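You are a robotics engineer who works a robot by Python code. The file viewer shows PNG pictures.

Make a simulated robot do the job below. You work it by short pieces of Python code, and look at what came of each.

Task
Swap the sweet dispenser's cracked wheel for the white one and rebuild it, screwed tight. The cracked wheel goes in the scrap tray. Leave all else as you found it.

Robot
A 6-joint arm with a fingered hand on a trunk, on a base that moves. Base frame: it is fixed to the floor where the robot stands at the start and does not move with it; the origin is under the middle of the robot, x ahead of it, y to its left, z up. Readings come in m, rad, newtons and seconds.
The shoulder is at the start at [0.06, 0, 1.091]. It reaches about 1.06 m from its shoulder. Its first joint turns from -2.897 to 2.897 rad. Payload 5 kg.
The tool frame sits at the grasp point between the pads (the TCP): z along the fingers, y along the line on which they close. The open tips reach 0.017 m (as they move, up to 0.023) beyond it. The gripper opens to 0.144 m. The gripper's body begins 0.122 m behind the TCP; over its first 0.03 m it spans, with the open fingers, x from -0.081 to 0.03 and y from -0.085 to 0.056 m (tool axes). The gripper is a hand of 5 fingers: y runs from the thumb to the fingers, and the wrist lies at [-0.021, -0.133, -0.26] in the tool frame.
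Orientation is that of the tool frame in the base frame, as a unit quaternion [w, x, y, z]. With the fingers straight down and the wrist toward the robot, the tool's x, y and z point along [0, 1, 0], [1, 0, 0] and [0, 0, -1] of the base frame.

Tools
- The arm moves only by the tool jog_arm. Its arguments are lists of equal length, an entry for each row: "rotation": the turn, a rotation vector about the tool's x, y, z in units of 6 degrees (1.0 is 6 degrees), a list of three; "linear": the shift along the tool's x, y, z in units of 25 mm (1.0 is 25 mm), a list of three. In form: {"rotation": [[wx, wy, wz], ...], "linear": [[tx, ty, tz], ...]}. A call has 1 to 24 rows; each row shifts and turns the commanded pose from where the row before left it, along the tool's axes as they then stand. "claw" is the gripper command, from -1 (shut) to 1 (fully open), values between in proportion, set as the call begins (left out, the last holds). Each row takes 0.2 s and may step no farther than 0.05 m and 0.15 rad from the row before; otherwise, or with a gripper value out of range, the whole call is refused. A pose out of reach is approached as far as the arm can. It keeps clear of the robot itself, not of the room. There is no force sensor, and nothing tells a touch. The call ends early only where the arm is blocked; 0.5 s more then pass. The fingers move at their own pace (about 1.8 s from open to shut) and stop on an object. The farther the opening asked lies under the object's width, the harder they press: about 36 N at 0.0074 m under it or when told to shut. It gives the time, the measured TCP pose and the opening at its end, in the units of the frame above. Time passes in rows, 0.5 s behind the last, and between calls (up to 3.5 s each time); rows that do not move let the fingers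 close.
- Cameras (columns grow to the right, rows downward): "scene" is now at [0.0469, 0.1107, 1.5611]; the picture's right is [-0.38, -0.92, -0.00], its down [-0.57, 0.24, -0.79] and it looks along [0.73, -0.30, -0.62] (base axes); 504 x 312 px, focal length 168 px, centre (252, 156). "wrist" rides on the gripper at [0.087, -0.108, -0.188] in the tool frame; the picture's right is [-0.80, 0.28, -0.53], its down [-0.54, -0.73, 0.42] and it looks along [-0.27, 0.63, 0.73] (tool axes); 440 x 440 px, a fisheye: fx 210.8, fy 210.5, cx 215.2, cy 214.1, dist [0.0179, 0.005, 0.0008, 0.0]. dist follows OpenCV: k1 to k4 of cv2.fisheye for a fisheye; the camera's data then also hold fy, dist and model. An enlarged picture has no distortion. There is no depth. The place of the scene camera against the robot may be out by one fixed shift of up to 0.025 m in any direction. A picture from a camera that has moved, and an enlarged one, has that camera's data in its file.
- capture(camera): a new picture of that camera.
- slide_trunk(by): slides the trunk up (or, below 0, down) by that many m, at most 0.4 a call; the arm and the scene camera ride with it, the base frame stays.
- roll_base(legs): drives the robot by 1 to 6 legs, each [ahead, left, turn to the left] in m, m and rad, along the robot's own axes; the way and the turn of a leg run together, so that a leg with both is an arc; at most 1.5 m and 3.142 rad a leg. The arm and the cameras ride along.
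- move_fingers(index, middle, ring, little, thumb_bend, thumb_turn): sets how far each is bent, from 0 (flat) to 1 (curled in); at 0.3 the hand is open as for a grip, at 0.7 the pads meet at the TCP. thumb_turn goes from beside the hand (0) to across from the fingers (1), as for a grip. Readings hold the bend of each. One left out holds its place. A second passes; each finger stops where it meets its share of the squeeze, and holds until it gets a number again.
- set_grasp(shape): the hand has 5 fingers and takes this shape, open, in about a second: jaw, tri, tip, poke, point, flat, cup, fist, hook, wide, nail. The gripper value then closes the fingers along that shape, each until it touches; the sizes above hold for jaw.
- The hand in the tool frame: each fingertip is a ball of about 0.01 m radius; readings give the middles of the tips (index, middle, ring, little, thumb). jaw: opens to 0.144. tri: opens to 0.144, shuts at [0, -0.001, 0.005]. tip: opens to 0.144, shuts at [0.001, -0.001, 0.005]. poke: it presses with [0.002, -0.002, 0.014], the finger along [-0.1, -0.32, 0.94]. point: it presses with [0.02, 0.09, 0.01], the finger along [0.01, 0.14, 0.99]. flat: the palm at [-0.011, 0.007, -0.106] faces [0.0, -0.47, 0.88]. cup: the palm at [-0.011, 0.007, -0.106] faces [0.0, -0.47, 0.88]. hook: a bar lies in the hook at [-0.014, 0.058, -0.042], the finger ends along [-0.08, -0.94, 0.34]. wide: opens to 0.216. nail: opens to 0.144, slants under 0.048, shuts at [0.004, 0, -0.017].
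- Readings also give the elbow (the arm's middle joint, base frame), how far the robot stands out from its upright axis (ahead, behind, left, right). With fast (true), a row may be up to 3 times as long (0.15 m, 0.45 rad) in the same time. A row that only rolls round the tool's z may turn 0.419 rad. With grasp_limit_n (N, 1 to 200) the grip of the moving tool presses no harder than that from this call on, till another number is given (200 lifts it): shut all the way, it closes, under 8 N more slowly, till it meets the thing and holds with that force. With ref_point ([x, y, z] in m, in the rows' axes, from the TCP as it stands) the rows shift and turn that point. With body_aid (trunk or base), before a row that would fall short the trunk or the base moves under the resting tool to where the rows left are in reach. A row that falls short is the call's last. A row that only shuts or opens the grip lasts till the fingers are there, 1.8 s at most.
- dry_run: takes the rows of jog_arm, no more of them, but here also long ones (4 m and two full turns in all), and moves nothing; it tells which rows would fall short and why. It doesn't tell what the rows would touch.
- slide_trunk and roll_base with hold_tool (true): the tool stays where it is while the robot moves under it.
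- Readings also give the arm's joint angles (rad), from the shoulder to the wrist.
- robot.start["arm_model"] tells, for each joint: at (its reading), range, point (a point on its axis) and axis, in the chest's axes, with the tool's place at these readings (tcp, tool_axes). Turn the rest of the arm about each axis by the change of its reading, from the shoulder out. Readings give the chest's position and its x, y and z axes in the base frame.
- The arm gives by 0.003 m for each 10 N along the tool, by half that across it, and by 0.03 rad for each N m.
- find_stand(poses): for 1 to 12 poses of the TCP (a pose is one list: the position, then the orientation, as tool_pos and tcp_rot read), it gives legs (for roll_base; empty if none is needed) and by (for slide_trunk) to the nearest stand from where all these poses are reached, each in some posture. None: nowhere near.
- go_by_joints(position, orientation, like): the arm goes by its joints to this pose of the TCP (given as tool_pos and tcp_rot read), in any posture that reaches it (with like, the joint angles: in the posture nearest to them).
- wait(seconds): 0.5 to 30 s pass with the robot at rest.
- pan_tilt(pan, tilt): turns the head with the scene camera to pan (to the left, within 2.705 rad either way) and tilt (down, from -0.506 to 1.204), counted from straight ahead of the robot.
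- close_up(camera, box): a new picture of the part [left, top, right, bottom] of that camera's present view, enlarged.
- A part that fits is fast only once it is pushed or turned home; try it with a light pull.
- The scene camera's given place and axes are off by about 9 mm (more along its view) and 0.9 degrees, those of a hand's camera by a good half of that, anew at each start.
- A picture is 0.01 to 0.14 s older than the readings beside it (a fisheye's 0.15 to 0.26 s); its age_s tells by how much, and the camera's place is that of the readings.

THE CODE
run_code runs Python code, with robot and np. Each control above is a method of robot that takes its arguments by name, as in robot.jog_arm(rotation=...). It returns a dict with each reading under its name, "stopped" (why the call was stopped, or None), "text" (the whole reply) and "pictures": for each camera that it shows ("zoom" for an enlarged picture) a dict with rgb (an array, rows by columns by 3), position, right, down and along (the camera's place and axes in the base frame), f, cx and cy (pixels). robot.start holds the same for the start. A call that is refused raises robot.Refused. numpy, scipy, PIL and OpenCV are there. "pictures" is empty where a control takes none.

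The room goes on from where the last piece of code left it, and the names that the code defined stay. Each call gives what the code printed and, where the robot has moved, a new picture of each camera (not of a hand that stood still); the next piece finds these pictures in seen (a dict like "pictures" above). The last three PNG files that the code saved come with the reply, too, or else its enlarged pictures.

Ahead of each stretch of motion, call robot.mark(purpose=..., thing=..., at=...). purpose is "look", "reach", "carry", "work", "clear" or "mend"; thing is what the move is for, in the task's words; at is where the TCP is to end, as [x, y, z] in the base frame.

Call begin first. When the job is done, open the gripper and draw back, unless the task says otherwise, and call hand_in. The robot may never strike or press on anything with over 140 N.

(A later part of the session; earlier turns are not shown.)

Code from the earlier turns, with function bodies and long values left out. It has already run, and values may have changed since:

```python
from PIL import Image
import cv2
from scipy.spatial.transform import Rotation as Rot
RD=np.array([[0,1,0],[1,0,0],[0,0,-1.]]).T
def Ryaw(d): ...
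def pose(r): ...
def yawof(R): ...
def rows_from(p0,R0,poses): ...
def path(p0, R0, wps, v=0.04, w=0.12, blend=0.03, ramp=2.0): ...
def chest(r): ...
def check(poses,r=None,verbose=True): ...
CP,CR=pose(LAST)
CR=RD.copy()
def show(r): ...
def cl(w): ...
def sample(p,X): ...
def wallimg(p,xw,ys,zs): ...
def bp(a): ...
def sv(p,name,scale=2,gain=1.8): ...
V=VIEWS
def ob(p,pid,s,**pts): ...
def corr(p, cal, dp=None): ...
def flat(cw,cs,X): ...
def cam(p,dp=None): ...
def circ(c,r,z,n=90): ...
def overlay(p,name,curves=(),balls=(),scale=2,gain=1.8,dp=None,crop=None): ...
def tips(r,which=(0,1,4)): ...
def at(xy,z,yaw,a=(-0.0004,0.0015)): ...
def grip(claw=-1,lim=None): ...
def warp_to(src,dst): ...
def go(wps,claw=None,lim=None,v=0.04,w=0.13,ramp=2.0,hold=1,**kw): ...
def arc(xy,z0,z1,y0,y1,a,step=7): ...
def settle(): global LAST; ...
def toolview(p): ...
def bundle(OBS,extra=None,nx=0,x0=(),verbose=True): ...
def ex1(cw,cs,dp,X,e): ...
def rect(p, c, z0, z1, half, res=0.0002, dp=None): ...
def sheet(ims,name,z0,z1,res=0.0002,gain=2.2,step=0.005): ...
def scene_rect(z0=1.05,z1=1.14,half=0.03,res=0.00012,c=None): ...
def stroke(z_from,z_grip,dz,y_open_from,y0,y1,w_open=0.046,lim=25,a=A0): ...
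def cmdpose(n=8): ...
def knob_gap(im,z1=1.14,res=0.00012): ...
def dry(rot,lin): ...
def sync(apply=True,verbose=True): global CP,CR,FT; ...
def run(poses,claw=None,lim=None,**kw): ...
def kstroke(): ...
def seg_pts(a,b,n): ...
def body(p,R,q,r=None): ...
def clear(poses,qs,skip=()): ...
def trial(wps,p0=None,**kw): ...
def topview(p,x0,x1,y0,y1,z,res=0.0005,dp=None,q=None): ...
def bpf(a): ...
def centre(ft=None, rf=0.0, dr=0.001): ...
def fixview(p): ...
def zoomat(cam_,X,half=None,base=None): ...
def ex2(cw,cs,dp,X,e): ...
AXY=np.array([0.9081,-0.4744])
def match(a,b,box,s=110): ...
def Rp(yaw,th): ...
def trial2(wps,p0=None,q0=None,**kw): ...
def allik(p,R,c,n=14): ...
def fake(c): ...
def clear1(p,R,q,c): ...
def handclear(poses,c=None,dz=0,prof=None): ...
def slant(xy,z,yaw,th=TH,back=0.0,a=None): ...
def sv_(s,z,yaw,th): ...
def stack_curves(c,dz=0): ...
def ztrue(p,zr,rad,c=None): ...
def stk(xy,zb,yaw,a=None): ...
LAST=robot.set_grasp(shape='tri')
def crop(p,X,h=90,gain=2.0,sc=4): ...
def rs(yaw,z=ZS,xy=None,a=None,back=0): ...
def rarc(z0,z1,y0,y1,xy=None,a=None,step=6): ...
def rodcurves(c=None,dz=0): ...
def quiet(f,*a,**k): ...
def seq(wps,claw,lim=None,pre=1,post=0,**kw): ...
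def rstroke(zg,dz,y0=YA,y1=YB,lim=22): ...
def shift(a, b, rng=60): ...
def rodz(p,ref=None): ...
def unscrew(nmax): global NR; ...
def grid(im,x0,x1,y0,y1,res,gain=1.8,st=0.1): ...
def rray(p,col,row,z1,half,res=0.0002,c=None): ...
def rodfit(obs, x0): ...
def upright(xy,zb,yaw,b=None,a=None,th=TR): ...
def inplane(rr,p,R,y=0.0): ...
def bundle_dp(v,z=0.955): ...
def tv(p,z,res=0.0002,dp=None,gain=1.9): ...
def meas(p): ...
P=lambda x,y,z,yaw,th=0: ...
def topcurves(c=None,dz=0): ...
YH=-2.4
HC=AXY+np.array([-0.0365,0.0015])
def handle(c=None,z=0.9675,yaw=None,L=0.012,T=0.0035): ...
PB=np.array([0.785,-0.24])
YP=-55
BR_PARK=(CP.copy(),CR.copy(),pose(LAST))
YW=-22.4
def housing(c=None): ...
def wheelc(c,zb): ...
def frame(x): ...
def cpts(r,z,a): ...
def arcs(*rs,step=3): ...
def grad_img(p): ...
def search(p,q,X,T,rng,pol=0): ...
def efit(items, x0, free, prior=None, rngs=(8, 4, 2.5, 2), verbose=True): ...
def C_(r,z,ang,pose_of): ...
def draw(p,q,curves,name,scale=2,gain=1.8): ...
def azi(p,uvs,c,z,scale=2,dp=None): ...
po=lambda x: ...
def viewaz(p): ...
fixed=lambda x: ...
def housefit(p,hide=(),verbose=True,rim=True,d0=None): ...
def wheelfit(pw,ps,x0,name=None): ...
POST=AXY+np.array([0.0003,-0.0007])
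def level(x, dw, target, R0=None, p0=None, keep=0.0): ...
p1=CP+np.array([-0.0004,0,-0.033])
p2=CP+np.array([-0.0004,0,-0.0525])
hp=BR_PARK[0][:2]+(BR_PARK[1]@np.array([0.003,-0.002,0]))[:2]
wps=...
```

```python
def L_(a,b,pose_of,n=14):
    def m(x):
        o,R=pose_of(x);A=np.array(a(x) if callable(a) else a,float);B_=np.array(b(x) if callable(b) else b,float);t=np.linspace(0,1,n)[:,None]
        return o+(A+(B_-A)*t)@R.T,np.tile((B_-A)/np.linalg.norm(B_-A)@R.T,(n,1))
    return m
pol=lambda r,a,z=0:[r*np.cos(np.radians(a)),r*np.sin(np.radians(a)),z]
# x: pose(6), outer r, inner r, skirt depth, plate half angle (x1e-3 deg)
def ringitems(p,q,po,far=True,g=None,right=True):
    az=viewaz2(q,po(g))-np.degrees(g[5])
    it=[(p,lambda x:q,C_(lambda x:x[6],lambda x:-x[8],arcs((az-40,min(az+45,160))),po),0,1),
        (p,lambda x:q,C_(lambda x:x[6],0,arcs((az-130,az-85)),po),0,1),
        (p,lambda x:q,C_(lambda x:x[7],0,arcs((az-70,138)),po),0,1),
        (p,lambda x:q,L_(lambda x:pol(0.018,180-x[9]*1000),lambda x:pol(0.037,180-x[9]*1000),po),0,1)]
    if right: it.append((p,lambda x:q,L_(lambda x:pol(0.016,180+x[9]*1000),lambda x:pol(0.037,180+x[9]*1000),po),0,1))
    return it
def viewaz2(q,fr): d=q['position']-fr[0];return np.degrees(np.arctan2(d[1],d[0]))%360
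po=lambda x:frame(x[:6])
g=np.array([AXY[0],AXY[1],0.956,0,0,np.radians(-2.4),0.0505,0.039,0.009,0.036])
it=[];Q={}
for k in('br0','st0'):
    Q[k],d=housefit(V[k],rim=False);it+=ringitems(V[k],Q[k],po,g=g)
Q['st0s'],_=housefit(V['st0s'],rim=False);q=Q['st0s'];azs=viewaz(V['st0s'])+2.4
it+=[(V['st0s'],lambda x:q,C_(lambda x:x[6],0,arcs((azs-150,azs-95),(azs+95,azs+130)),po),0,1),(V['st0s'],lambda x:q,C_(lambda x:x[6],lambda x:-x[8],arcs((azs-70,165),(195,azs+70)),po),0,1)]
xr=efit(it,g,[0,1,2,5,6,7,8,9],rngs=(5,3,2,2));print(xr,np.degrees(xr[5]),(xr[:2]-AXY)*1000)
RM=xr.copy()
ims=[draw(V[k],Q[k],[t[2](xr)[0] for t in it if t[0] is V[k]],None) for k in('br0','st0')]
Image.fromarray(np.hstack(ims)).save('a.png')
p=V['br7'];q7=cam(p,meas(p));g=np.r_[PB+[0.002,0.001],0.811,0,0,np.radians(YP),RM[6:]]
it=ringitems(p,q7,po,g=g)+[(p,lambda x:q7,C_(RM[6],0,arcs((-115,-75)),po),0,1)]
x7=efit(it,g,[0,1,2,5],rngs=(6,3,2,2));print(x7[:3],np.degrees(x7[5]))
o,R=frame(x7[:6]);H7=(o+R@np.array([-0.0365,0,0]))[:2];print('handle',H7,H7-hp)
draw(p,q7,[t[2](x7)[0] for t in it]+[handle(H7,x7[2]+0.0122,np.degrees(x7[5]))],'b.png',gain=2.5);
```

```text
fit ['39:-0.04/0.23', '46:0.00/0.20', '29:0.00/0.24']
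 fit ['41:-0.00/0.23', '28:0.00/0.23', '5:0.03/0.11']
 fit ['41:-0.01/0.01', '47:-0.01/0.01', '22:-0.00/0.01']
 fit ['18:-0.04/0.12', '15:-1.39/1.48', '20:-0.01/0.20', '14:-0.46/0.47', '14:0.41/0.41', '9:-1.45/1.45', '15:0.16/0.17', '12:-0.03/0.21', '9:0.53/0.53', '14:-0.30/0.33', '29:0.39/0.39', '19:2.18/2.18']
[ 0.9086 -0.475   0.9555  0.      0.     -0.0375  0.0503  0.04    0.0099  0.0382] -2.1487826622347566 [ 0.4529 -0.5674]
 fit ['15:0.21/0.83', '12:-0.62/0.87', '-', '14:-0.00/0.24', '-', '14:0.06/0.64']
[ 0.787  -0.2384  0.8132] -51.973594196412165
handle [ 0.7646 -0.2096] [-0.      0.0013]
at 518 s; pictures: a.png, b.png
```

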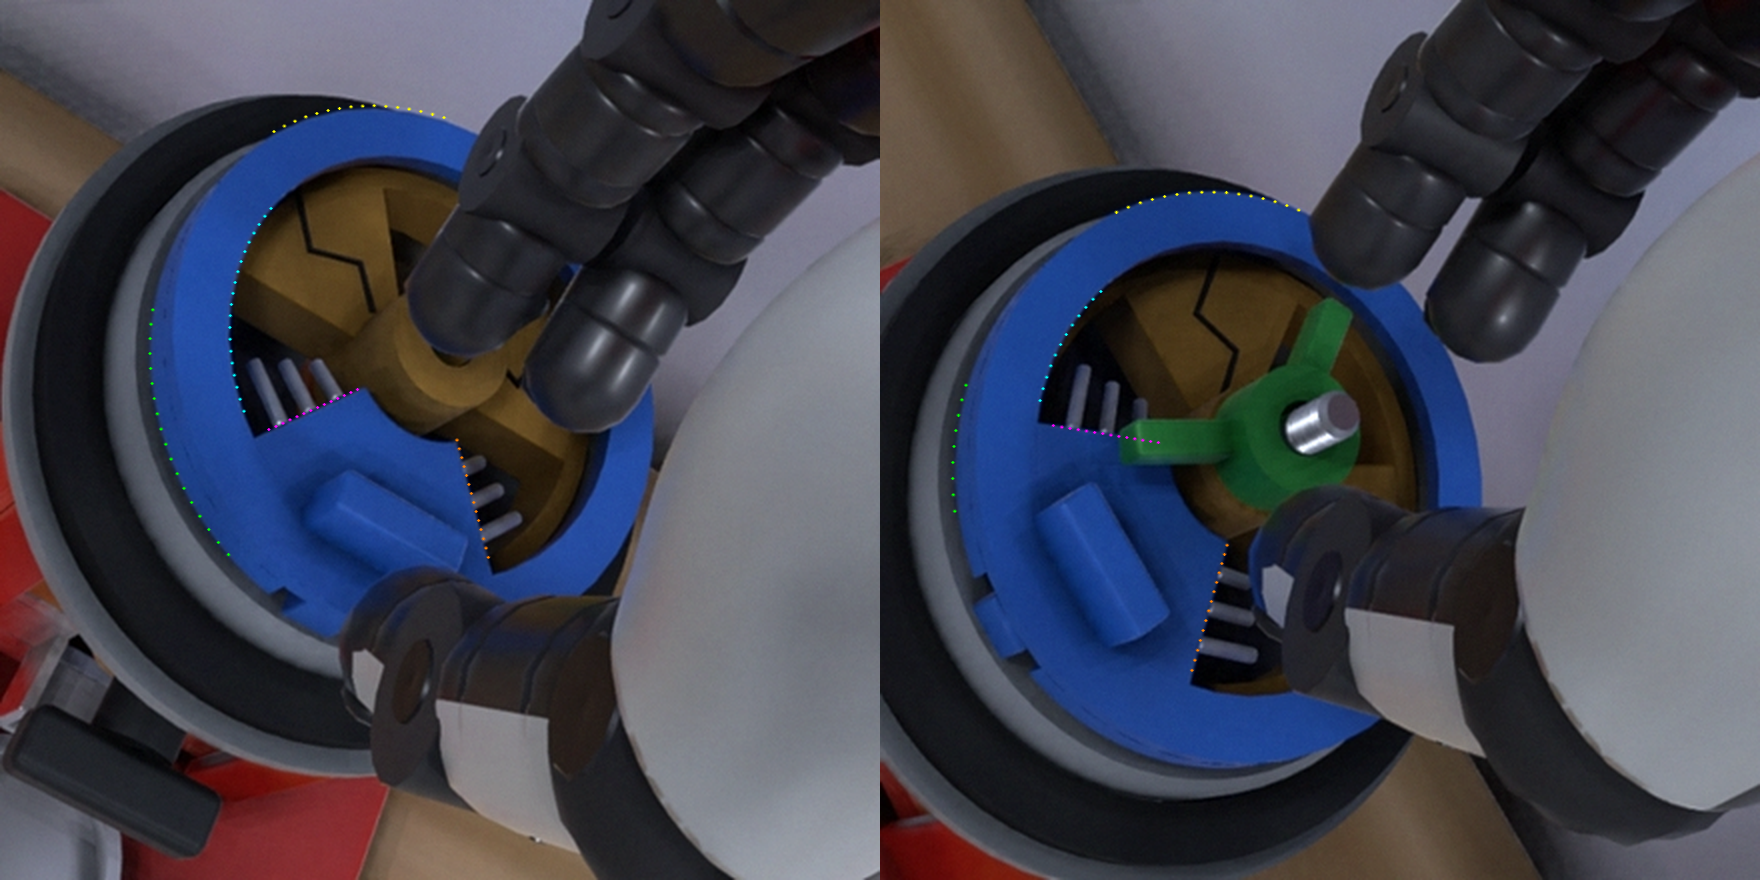

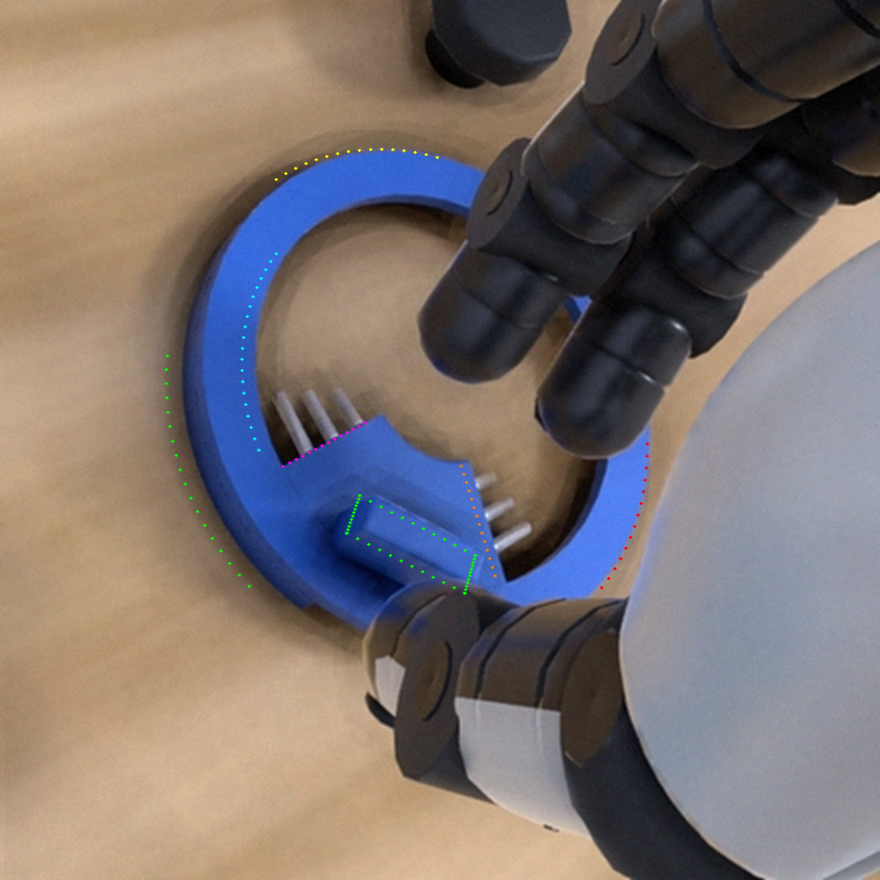

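```python
def chroma(p,ch=2,other=0):
    q=dict(p);a=cv2.GaussianBlur(np.asarray(p['rgb']).astype(np.float32),(0,0),0.7)
    c=np.clip((a[...,ch]-a[...,other])/(a[...,ch]+a[...,other]+12),0.08,0.38)*200;q['G']=np.dstack([c,c,c]);return q
g=np.array([AXY[0],AXY[1],0.956,0,0,np.radians(-2.4),0.0505,0.039,0.009,0.038])
it=[];Cp={k:chroma(V[k]) for k in('br0','st0','st0s')}
for k in('br0','st0'): it+=ringitems(Cp[k],Q[k],po,g=g)
qs0=Q['st0s']
it+=[(Cp['st0s'],lambda x:qs0,C_(lambda x:x[6],0,arcs((azs-150,azs-95),(azs+95,azs+130)),po),0,1),(Cp['st0s'],lambda x:qs0,C_(lambda x:x[6],lambda x:-x[8],arcs((azs-70,165),(195,azs+70)),po),0,1)]
xr=efit(it,g,[0,1,2,5,6,7,8,9],rngs=(5,3,2,2));print(xr,np.degrees(xr[5]),(xr[:2]-AXY)*1000);RM=xr.copy()
p=chroma(V['br7']);g=np.r_[PB+[0.002,0.001],0.811,0,0,np.radians(YP),RM[6:]]
it=ringitems(p,q7,po,g=g)+[(p,lambda x:q7,C_(RM[6],0,arcs((-115,-75)),po),0,1)]
x7=efit(it,g,[0,1,2,5],rngs=(6,3,2,2));print(x7[:3],np.degrees(x7[5]))
o,R=frame(x7[:6]);H7=(o+R@np.array([-0.0368,0,0]))[:2];print('handle',H7,H7-hp)
draw(p,q7,[t[2](x7)[0] for t in it]+[handle(H7,x7[2]+0.0122,np.degrees(x7[5]))],'b.png',gain=2.5);
```

```text
fit ['18:0.33/0.44', '16:-0.23/0.25', '20:0.62/0.86', '14:-0.04/0.16', '11:0.75/0.75', '9:-2.34/2.34', '16:0.19/0.37', '12:-0.12/0.25', '13:0.10/1.14', '14:-0.63/1.11', '31:-0.03/0.20', '37:-0.23/0.24']
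[ 0.9076 -0.4741  0.957   0.      0.     -0.0139  0.0502  0.0387  0.0096  0.0394] -0.7988822143682829 [-0.5425  0.2951]
 fit ['-', '16:-0.39/0.50', '20:0.25/0.49', '14:-0.12/0.25', '14:0.02/0.23', '14:0.02/0.25']
[ 0.7873 -0.2413  0.8106] -50.92154622349094
handle [ 0.7641 -0.2128] [-0.0005 -0.0018]
at 518 s; pictures: b.png
```

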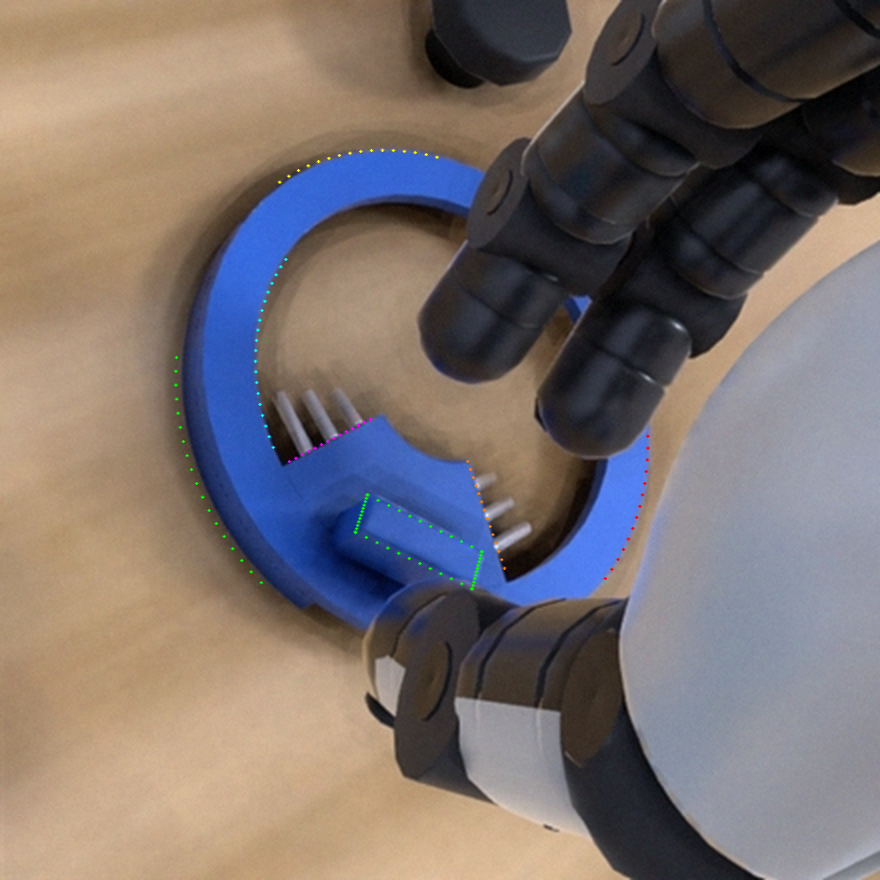

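```python
g=np.r_[x7[:6],0.0502,0.0387,0.007,0.0394]
x7=efit(it,g,[0,1,2,5,7,8,9],rngs=(4,3,2,2));print(x7,np.degrees(x7[5]));RM[6:]=x7[6:]
o,R=frame(x7[:6]);H7=(o+R@np.array([-0.0368,0,0]))[:2];Y7=np.degrees(x7[5])-0.7;print(H7,Y7)
Hc=H7-0.5*meas(V['br7'])[:2]
r=seq([at(Hc,0.8265,Y7,(0,-0.002))],cl(0.018),pre=0,v=0.008)
r=grip(-1,10);W=settle();sync();print(FT[[0,1,4]],pose(LAST)[0])
V['br8']=zoomat('wrist',np.r_[PB+[-0.005,0.008],0.815],58);sv(V['br8'],'a.png',2,2.5)
```

```text
fit ['18:0.02/0.39', '16:0.20/0.20', '20:-0.01/0.03', '14:-0.20/0.37', '14:0.02/0.38', '14:0.02/0.04']
[ 0.7874 -0.2433  0.8091  0.      0.     -0.903   0.0502  0.0397  0.0089  0.0383] -51.737661272596036
[ 0.7646 -0.2144] -52.43766127259604
   t 519.7 w 0.0168 err mm [ 0.8 -0.5  0.6] tips [ 12.   18.1 -11.9  19.2   0.  -20.9] None
t 520.9 pos [ 0.7653 -0.2166  0.8272] yaw -52.4 tilt 0.16 w 0.0036 err mm [ 0.3 -0.2  0.9] rot err deg [-0.21  0.05 -0.03] stopped None
  sync: shift mm [ 0.03 -0.1  -0.01] turn deg [ 0.    0.   -0.02] rms 0.21 ->  [ 0.7651 -0.2165  0.8263] yaw -52.43 reading-start mm [ 0.2 -0.1  0.9]
  sync: shift mm [ 0.04  0.13 -0.  ] turn deg [0.   0.   0.01] rms 0.24 ->  [ 0.7651 -0.2163  0.8263] yaw -52.41 reading-start mm [ 0.2 -0.3  0.8]
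[[ 0.0121  0.01    0.0051]
 [-0.012   0.0109  0.0051]
 [-0.     -0.012   0.0041]] [ 0.7653 -0.2166  0.8271]
at 521 s; pictures: scene, wrist, a.png
```

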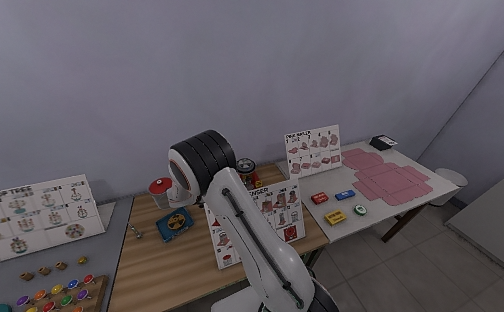

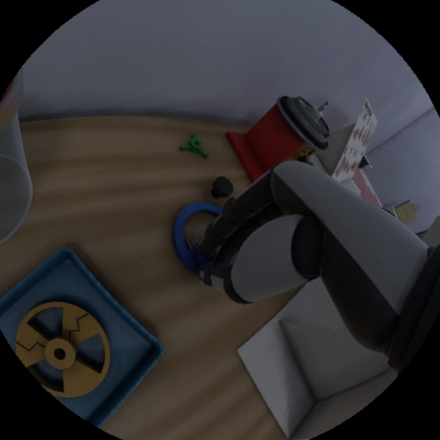

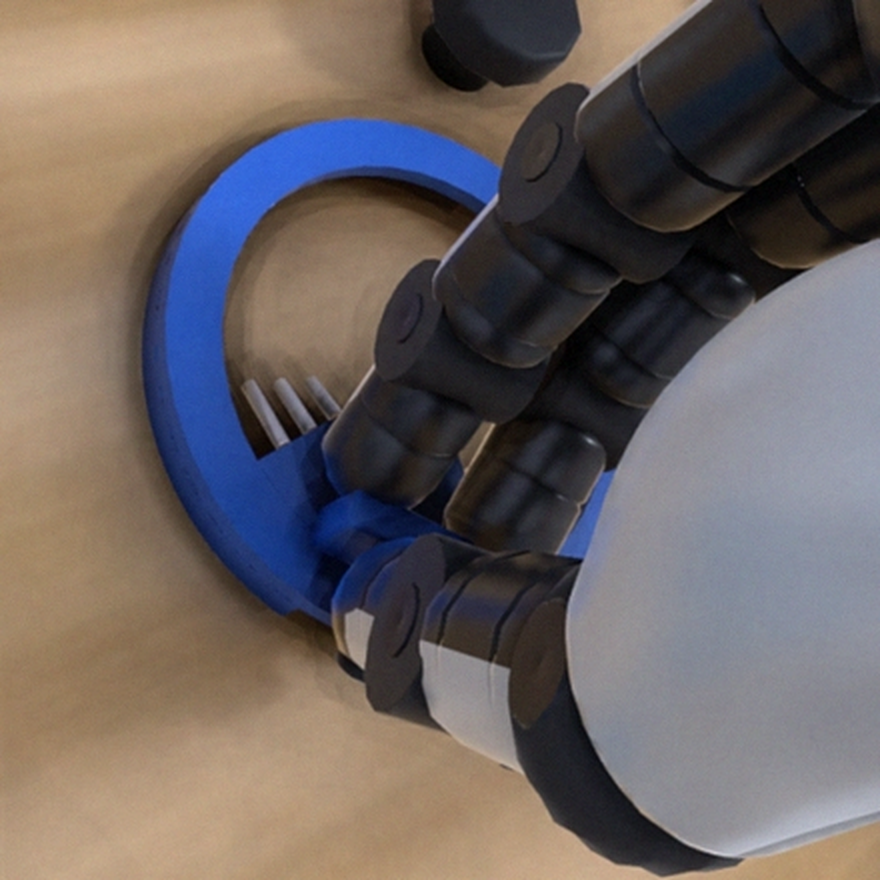

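```python
robot.mark(purpose='carry',thing='blue ring',at=[HC[0],HC[1],0.9725])
AB=(0.0,0.036);c0=(CP+CR@np.r_[AB,0])[:2]
r=go([at(c0,0.845,Y7,AB)],v=0.008,hold=0)
gap=(FT[0,1]+FT[1,1])/2-FT[4,1];print(FT[[0,1,4]],gap)
W=robot.capture(camera='wrist')['pictures']['wrist']
if gap>0.0215:
    wps=[at(c0,0.89,Y7,AB),at([0.81,-0.27],0.99,-46,AB),at([0.875,-0.38],1.04,-22,AB),at(POST,1.035,YH,AB),at(POST,0.993,YH,AB)+(0.014,)]
    print(trial(wps))
    r=go(wps,hold=0)
W=settle();print(FT[[0,1,4]])
V['br9']=zoomat('wrist',CP+CR@np.array([0,0.025,0.03]),62);V['br9s']=zoomat('scene',np.r_[AXY,0.98])
sv(V['br9'],'a.png',2,2);sv(V['br9s'],'b.png',3)
```

```text
rows 4 max dq 0.02 err 0.0000 min|j6| 0.86 end q [-0.4389  0.647   0.      1.8831 -1.2626  0.8767  1.9546]
t 522.5 pos [ 0.7658 -0.2161  0.8462] yaw -52.4 tilt 0.16 w 0.0044 err mm [0.7 0.2 1.2] rot err deg [-0.15  0.07 -0.  ] stopped None
  sync: shift mm [ 0.04 -0.01  0.13] turn deg [-0.06 -0.    0.  ] rms 0.25 ->  [ 0.7652 -0.2164  0.8451] yaw -52.44 reading-start mm [0.6 0.3 1.1]
[[ 0.0119  0.0109  0.0051]
 [-0.0121  0.0109  0.0049]
 [ 0.     -0.012   0.0039]] 0.022899256231273958
('rows 15 dq 0.46 err 0.0000 j6 0.41', {'card': 0.037, 'wall': 0.093, 'disp': 0.095, 'stack': 0.108, 'rod': 0.088, 'rodpark': 0.201, 'ring': 0.104}, array([ 0.27,  0.48,  0.  ,  1.71,  0.31,  0.41, -0.68]))
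rows 15 max dq 0.47 err 0.0000 min|j6| 0.41 end q [ 0.2699  0.4767  0.      1.7059  0.3094  0.4076 -0.6761]
t 526.7 pos [ 0.8727 -0.4751  0.9909] yaw -2.3 tilt 0.11 w 0.0028 err mm [ 0.3 -1.5 -2.1] rot err deg [-0.08  0.08  0.13] stopped None
  sync: shift mm [-0.2  -0.27  0.08] turn deg [ 0.03  0.01 -0.03] rms 0.22 ->  [ 0.8722 -0.4739  0.9931] yaw -2.43 reading-start mm [ 0.5 -1.2 -2.2]
[[ 0.0121  0.011   0.0049]
 [-0.012   0.011   0.0049]
 [ 0.0001 -0.0118  0.0039]]
at 527 s; pictures: scene, wrist, a.png, b.png
```

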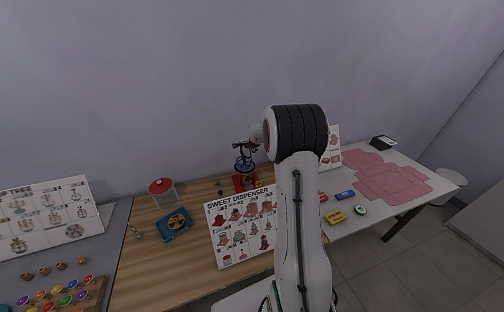

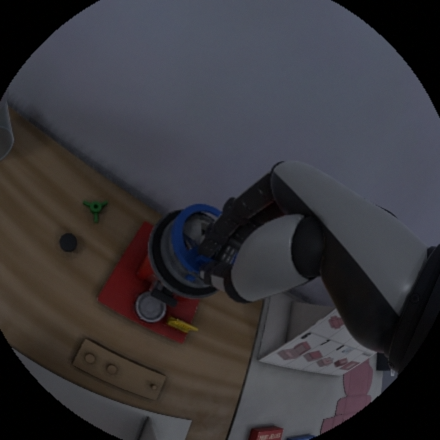

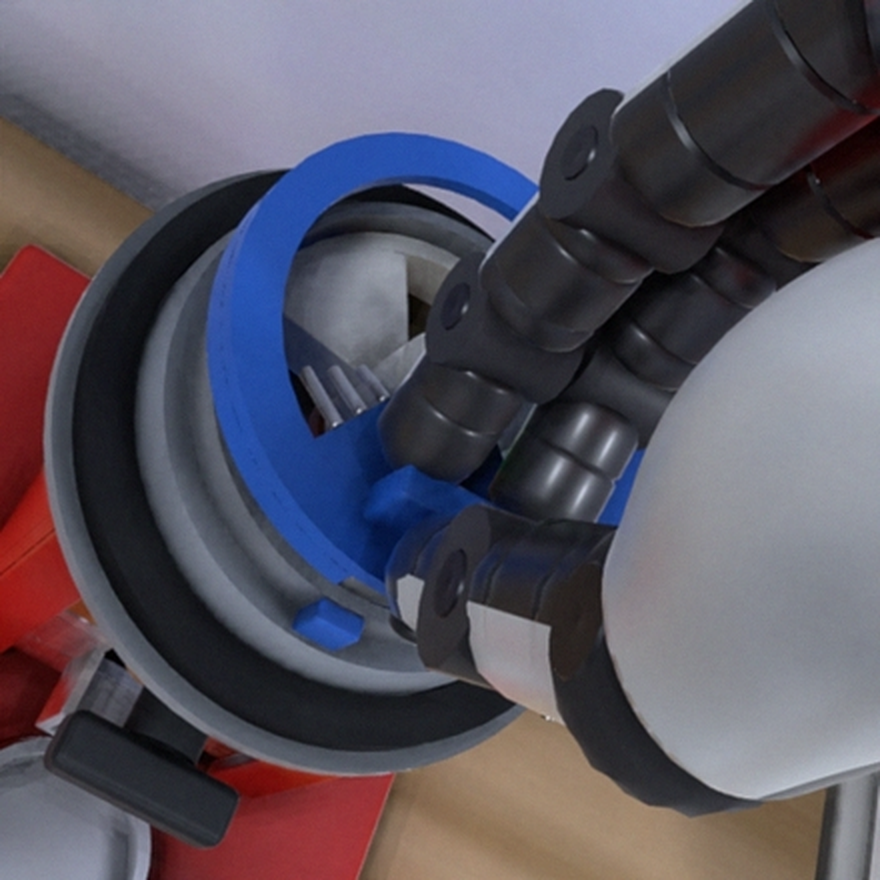

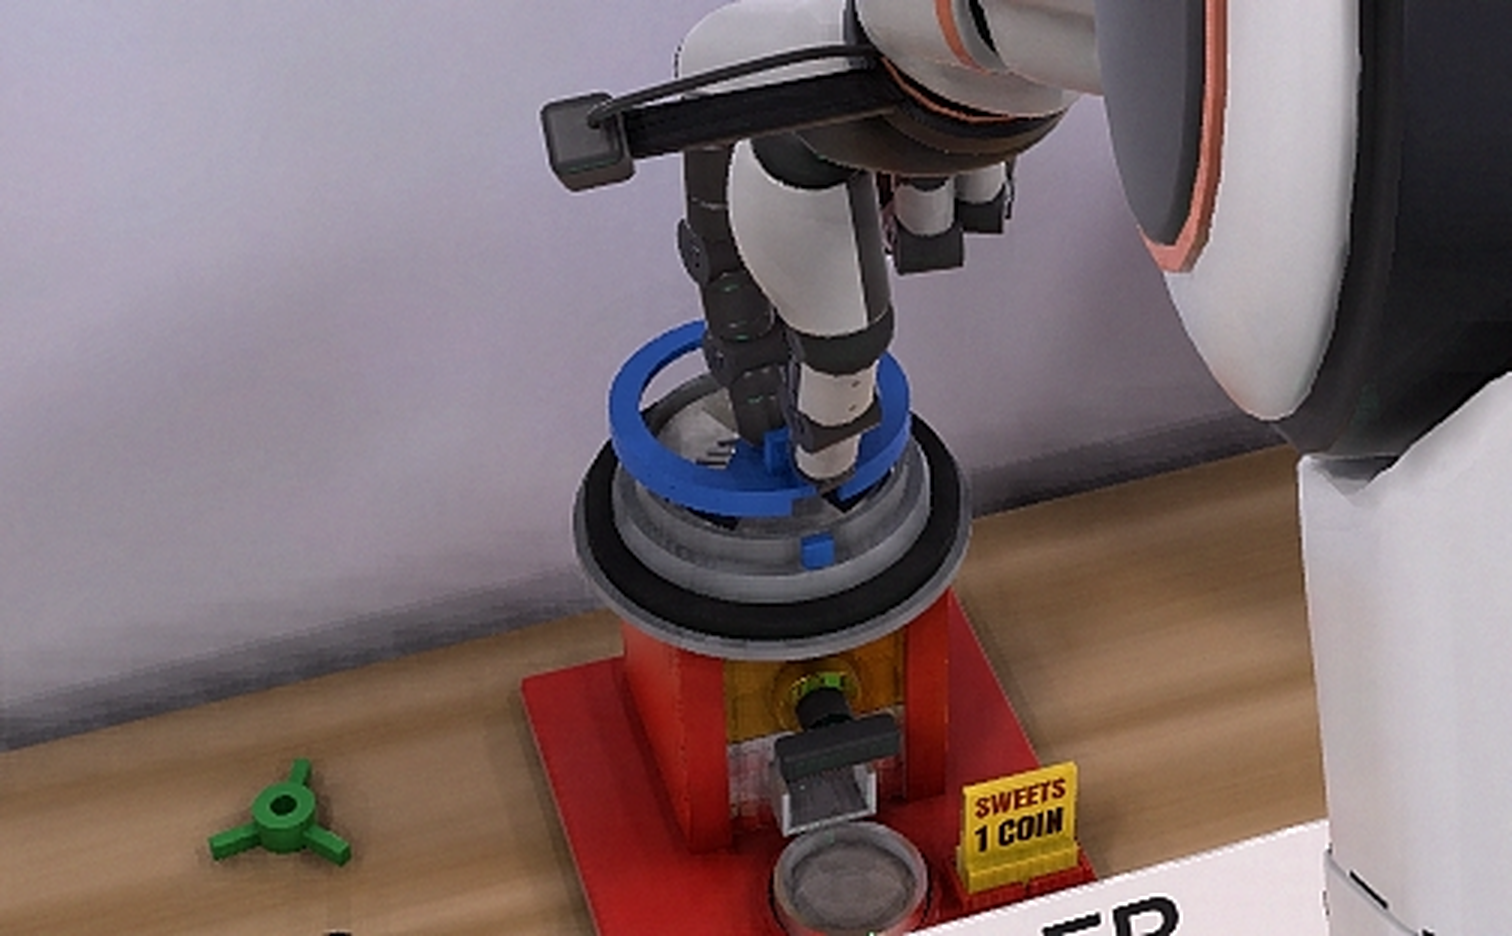

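```python
NOTCH=9.0
def ringfit(pw,ps,x0,name=None,free=range(6)):
    qw,dw=housefit(pw,rim=False,verbose=False);qs,ds=housefit(ps,rim=False,verbose=False)
    print(' cam shifts',np.round(dw*1000,1),np.round(ds*1000,1),'reading',np.round(meas(pw)[:3]*1000,1))
    cw,cs=chroma(pw),chroma(ps);r0,r1,dep,ha=RM[6:];ha*=1000
    it=[(cw,lambda x:qw,C_(r0,-dep,arcs((90,160)),po),0,1),(cw,lambda x:qw,C_(r0,0,arcs((5,55)),po),0,1),
        (cw,lambda x:qw,C_(r1,0,arcs((70,138)),po),0,1),(cw,lambda x:qw,L_(pol(0.026,180-ha),pol(0.038,180-ha),po,10),0,1),
        (cs,lambda x:qs,C_(r0,0,arcs((25,75),(275,300)),po),0,1),(cs,lambda x:qs,C_(r0,-dep,arcs((100,165),(200,250)),po),0,1),
        (cs,lambda x:qs,C_(r1,0,arcs((85,135)),po),0,1),
        (cs,lambda x:qs,L_(pol(r0,180-NOTCH,-0.0045),pol(r0,180-NOTCH,-0.008),po,8),0,1)]
    x=efit(it,x0,free,rngs=(7,4,2.5,2))
    if name:
        a=draw(pw,qw,[t[2](x)[0] for t in it[:4]],None);b=draw(ps,qs,[t[2](x)[0] for t in it[4:]],None,6)[500:1380,1090:1970]
        Image.fromarray(np.hstack([a,b])).save(name)
    print(' top centre off axis mm',np.round((x[:2]-AXY)*1000,2),'z %.4f'%x[2],'tilt deg',np.round(np.degrees(x[3:5]),2),'yaw %.2f'%np.degrees(x[5]))
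    return x,dw
xs0,_=ringfit(V['br1'],V['br1s'],[AXY[0],AXY[1],0.956,0,0,np.radians(-2)],'a.png')
x9,dw9=ringfit(V['br9'],V['br9s'],[AXY[0]+0.001,AXY[1]+0.002,0.975,0,0,np.radians(1)],'b.png')
```

```text
cam shifts [ 1.9 -1.2  5.4] [ 0.4 -0.3  0.4] reading [ 2.3 -0.2  3.8]
 fit ['24:0.22/0.29', '4:-0.04/0.04', '15:-1.02/1.02', '10:0.01/0.17', '23:0.14/0.14', '39:0.08/0.28', '17:-1.26/1.26', '5:-1.77/1.77']
 top centre off axis mm [-0.7  -0.14] z 0.9557 tilt deg [ 0.64 -0.17] yaw -2.86
 cam shifts [-0.6 -2.   0.2] [ 0.4 -0.4  0.4] reading [ 0.7 -1.5 -2.2]
 fit ['24:0.45/0.54', '17:-0.01/0.21', '16:-0.36/0.36', '10:0.14/0.26', '22:0.01/0.02', '38:0.21/0.71', '17:-0.54/0.54', '8:-0.50/0.50']
 top centre off axis mm [0.85 2.01] z 0.9737 tilt deg [2.46 1.87] yaw 0.51
at 527 s; pictures: a.png, b.png
```

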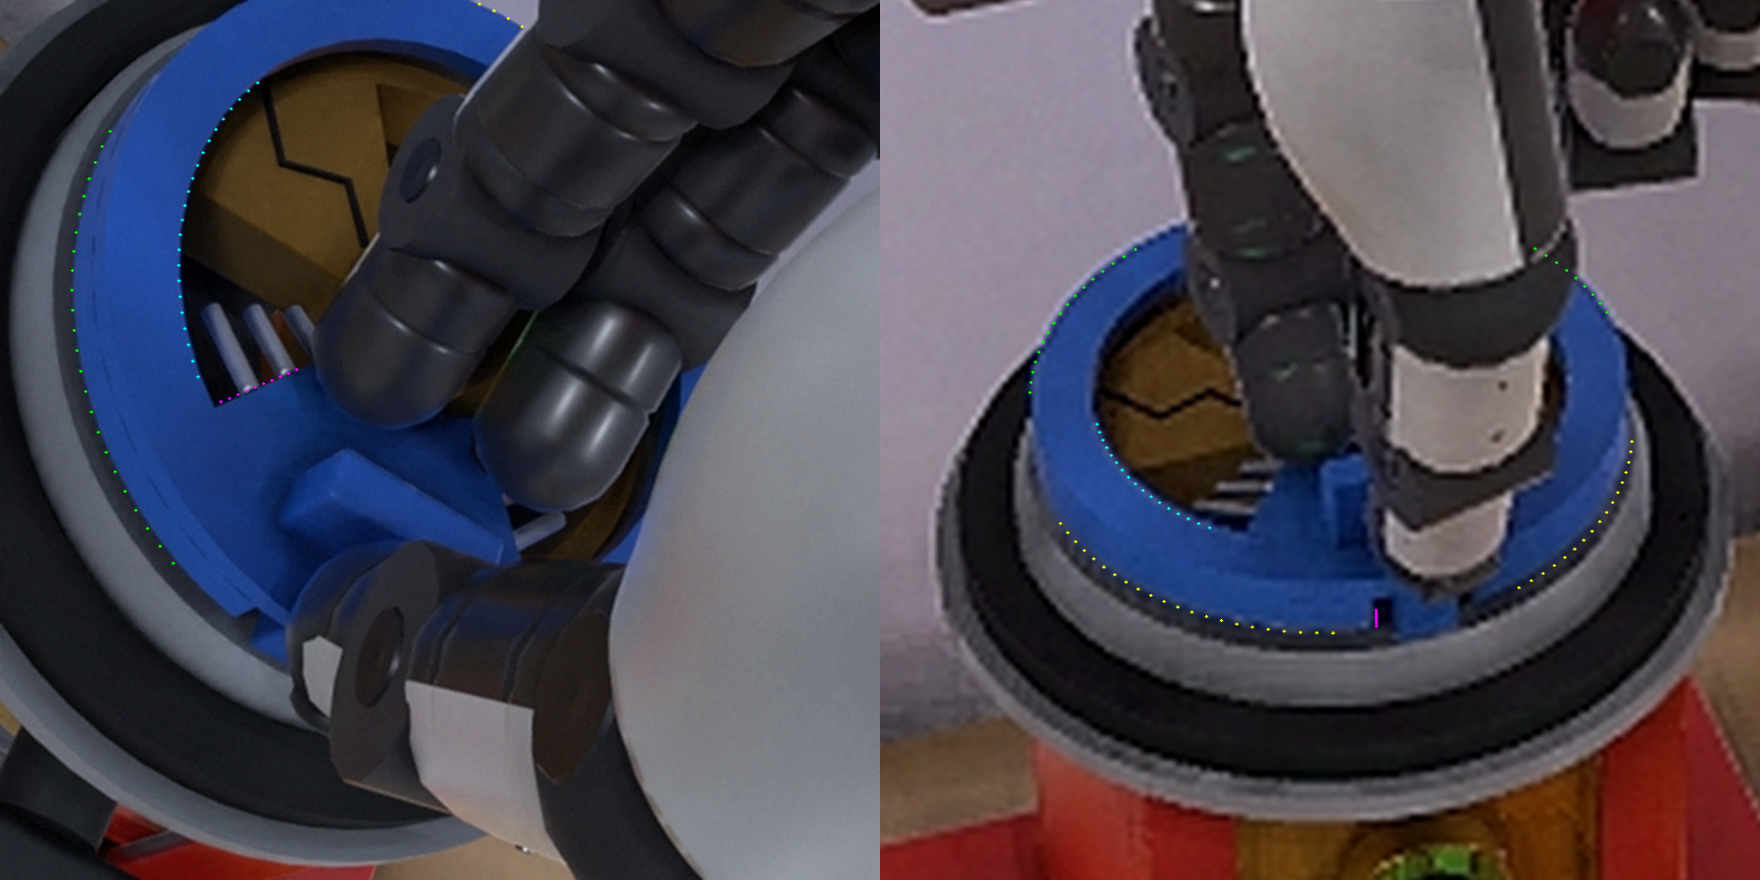

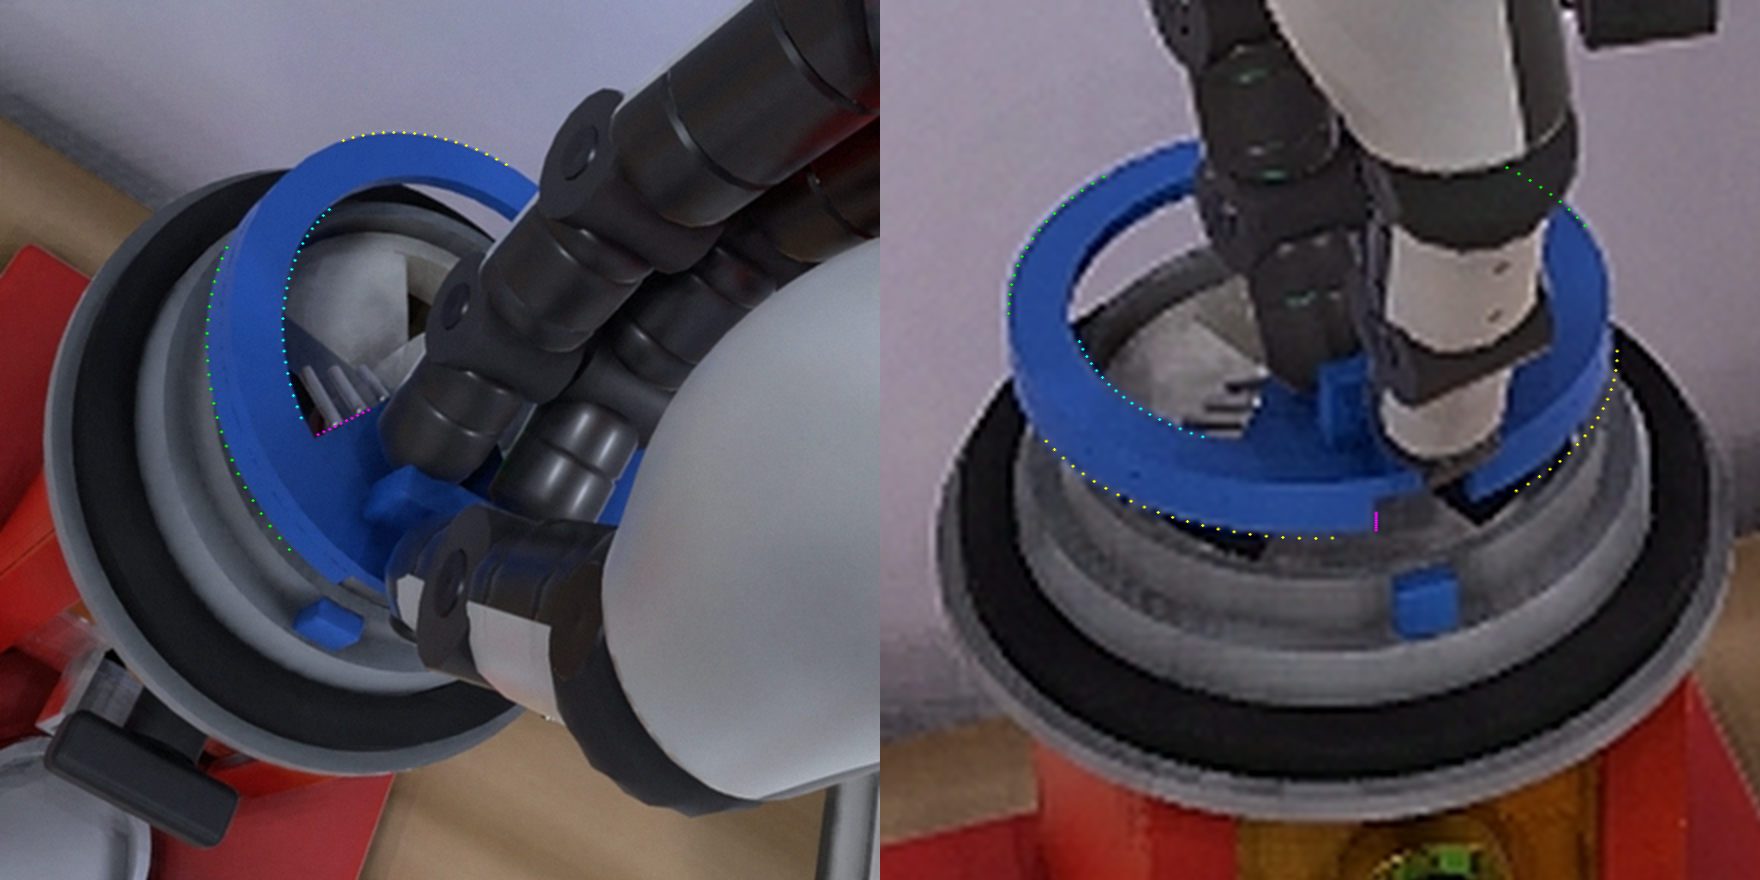

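```python
def align(x,xt,dread=None,keep=0.7):
    # hand pose that takes the held part from pose x to pose xt; the arm's present offset partly stays
    o,Ro=frame(x);ot,Rt=frame(xt);D=Rt@Ro.T
    d=(pose(LAST)[0]-CP) if dread is None else dread
    pa=CP+d;pn=ot+D@(pa-o)
    return (pn-keep*d,D@CR)
XT=np.array([AXY[0]-0.0002,AXY[1]-0.0002,0.9655,0.006,-0.003,np.radians(-2.6)])
t=align(x9,XT,keep=0.5);print(t[0]-CP)
r=go([t],v=0.005,hold=0);W=settle()
V['br10']=zoomat('wrist',CP+CR@np.array([0,0.025,0.03]),62);V['br10s']=zoomat('scene',np.r_[AXY,0.98])
x10,dw10=ringfit(V['br10'],V['br10s'],XT,'b.png')
```

```text
[-0.0014 -0.0004 -0.0105]
rows 4 max dq 0.07 err 0.0000 min|j6| 0.27 end q [ 0.2419  0.4606  0.      1.7711  0.2149  0.2737 -0.4796]
t 528.5 pos [ 0.8716 -0.475   0.9823] yaw -5.3 tilt 2.65 w 0.0028 err mm [ 0.7 -0.8 -0.3] rot err deg [0.08 0.31 0.19] stopped None
  sync: shift mm [-0.04  0.04 -0.19] turn deg [ 0.01 -0.   -0.01] rms 0.27 ->  [ 0.8708 -0.4742  0.9824] yaw -5.52 reading-start mm [ 0.8 -0.8 -0.1]
 cam shifts [-1.5 -0.7  2.6] [ 0.4 -0.4  0.4] reading [ 0.6 -1.  -0.2]
 fit ['24:0.32/0.32', '17:0.16/0.16', '17:-0.70/0.70', '10:0.09/0.22', '26:-0.48/0.48', '39:-0.04/0.21', '17:-0.77/0.77', '8:-1.26/1.26']
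 top centre off axis mm [-0.3  -1.63] z 0.9664 tilt deg [-2.47  0.77] yaw -4.31
at 529 s; pictures: scene, wrist, b.png
```

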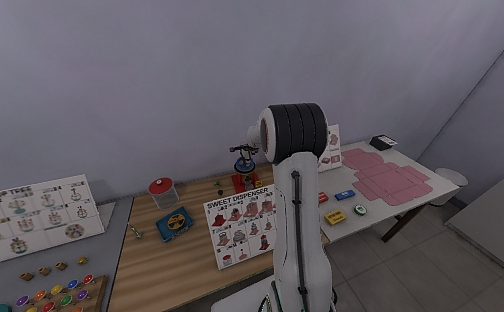

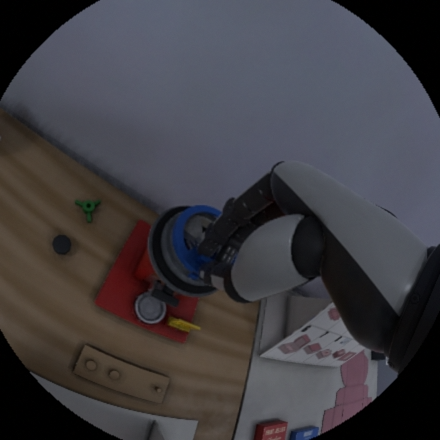

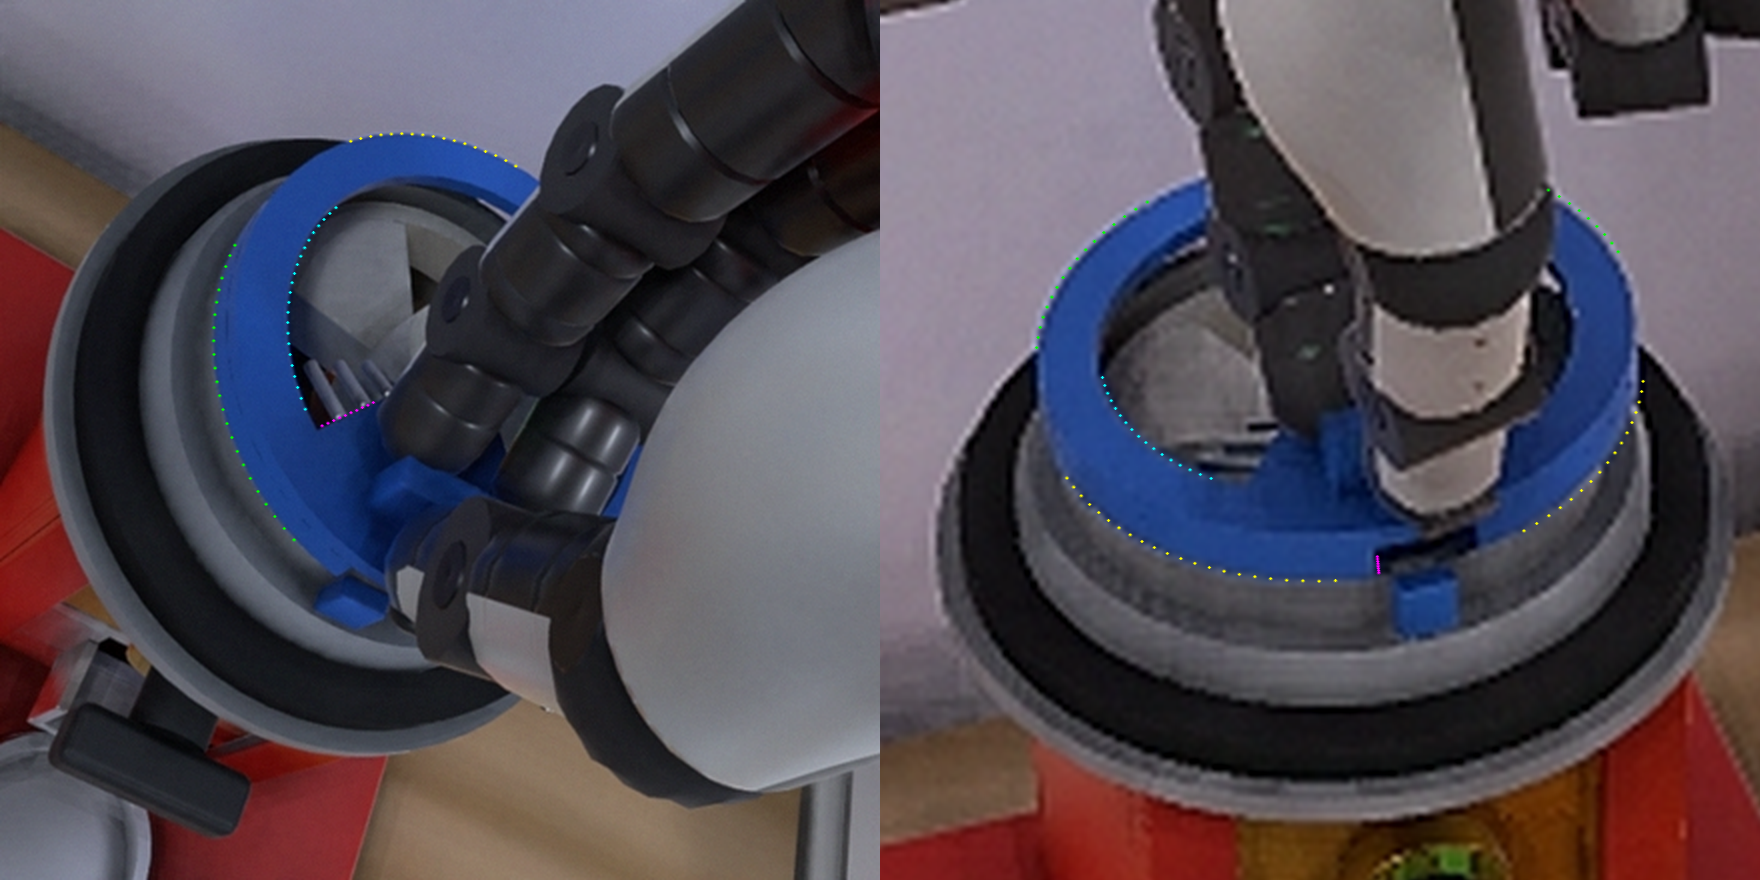

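```python
def toolcam(p):
    q=cam(p);t=dict(q);R=p['CR'];F=np.diag([1,-1,-1.]);F=np.array([[0,1,0],[1,0,0],[0,0,-1.]])
    t['position']=F@R.T@(q['position']-p['CP'])
    for k in('right','down','along'):t[k]=F@R.T@q[k]
    return t   # axes: x = tool y, y = tool x, z = up
def ringhand(p,x0,pr=None):
    q=toolcam(p);cw=chroma(p);r0,r1,dep,ha=RM[6:];ha*=1000
    it=[(cw,lambda x:q,C_(r0,-dep,arcs((90,165),step=2),po),0,1),(cw,lambda x:q,C_(r0,0,arcs((0,55),step=2),po),0,1),
        (cw,lambda x:q,C_(r1,0,arcs((70,138),step=2),po),0,1),(cw,lambda x:q,L_(pol(0.026,180-ha),pol(0.038,180-ha),po,10),0,1)]
    x=efit(it,x0,range(6),prior=pr,rngs=(7,4,2.5,2));o,R=frame(x);h=o+R@np.array([-0.0368,0,0.011])
    print(np.round(x[:3]*1000,1),np.round(np.degrees(x[3:]),2),'handle',np.round(h*1000,1));return x,h
x8,h8=ringhand(V['br8'],[0.036,0,-0.0175,0,0,0],pr=lambda x:np.r_[x[3:5]/0.001,(x[2]+0.0175)/0.0005])
hp_=lambda x:(frame(x)[0]+frame(x)[1]@np.array([-0.0368,0,0.011])-h8)/0.0002
for k in('br8','br9','br10'): xx,_=ringhand(V[k],x8,pr=hp_)
print(np.degrees(Rot.from_matrix(CR@RD.T).as_rotvec()),np.degrees(Rot.from_matrix(pose(LAST)[1]@RD.T).as_rotvec()))
```

```text
fit ['38:-0.02/0.24', '28:-0.00/0.01', '35:0.22/0.27', '10:0.03/0.50']
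[ 39.1   4.9 -18.5] [-0.    0.    4.95] handle [ 2.4  1.7 -7.5]
 fit ['38:-0.01/0.25', '28:0.02/0.11', '35:0.22/0.25', '10:-0.03/0.50']
[ 39.1   4.9 -18.5] [-0.06  0.03  4.96] handle [ 2.4  1.7 -7.5]
 fit ['38:0.08/0.29', '28:-0.01/0.27', '33:-0.21/0.45', '10:0.21/0.65']
[30.   7.2 -6.9] [-0.12  6.33  0.6 ] handle [-5.4  6.9  8.1]
 fit ['38:0.42/0.47', '28:-0.02/0.11', '32:-0.93/0.93', '10:0.02/0.25']
[ 37.8   3.2 -20.1] [0.09 2.48 1.22] handle [ 1.5  2.4 -7.5]
[-2.0813 -2.0138 -5.559 ] [-2.027  -1.7026 -5.5133]
at 529 s; pictures: none, as the robot has not moved
```

```python
xa=x10.copy();xa[3]=np.radians(-2.1);xa[4]=np.radians(0.7)
XT=np.array([AXY[0]-0.0003,AXY[1]-0.0002,0.9655,0,0,np.radians(-2.7)])
t=align(xa,XT,keep=0.6);print(t[0]-CP)
r=go([t+(0.002,),(t[0]+[0,0,-0.0105],t[1],0.003)],w=0.03,hold=0);W=settle();print(FT[[0,1,4]])
V['br11']=zoomat('wrist',CP+CR@np.array([0,0.025,0.03]),62);V['br11s']=zoomat('scene',np.r_[AXY,0.98])
XT[2]=0.956
x11,dw11=ringfit(V['br11'],V['br11s'],XT,'b.png')
sheet([rect(V[k],AXY,0.9,1.0,0.06,0.00015) for k in('br1s','br11s')],'a.png',0.9,1.0,0.00015,gain=1.8)
```

```text
[ 0.0001 -0.0006 -0.0014]
rows 7 max dq 0.14 err 0.0000 min|j6| 0.28 end q [ 0.2683  0.4842  0.      1.7749  0.513   0.2753 -0.7909]
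t 530.8 pos [ 0.8715 -0.4747  0.9714] yaw -4.1 tilt 2.68 w 0.0023 err mm [0.6 0.1 0.9] rot err deg [-0.17 -0.06 -0.14] stopped None
  sync: shift mm [ 0.   -0.03  0.07] turn deg [-0.03 -0.01  0.01] rms 0.26 ->  [ 0.8709 -0.4748  0.9705] yaw -3.98 reading-start mm [0.6 0.1 0.9]
[[ 0.012   0.0079  0.0049]
 [-0.0119  0.0079  0.0039]
 [ 0.0009 -0.0099  0.0029]]
 cam shifts [-0.9 -1.2  3.3] [ 0.1 -0.4  0.3] reading [0.4 0.1 1. ]
 fit ['24:0.10/0.13', '17:-0.02/0.22', '10:-1.73/1.73', '10:0.13/0.21', '22:0.03/0.25', '39:0.08/0.15', '16:-2.11/2.11', '8:-1.86/1.86']
 top centre off axis mm [ 1.5  -0.51] z 0.9554 tilt deg [ 0.13 -0.72] yaw -2.42
at 531 s; pictures: scene, wrist, b.png, a.png
```

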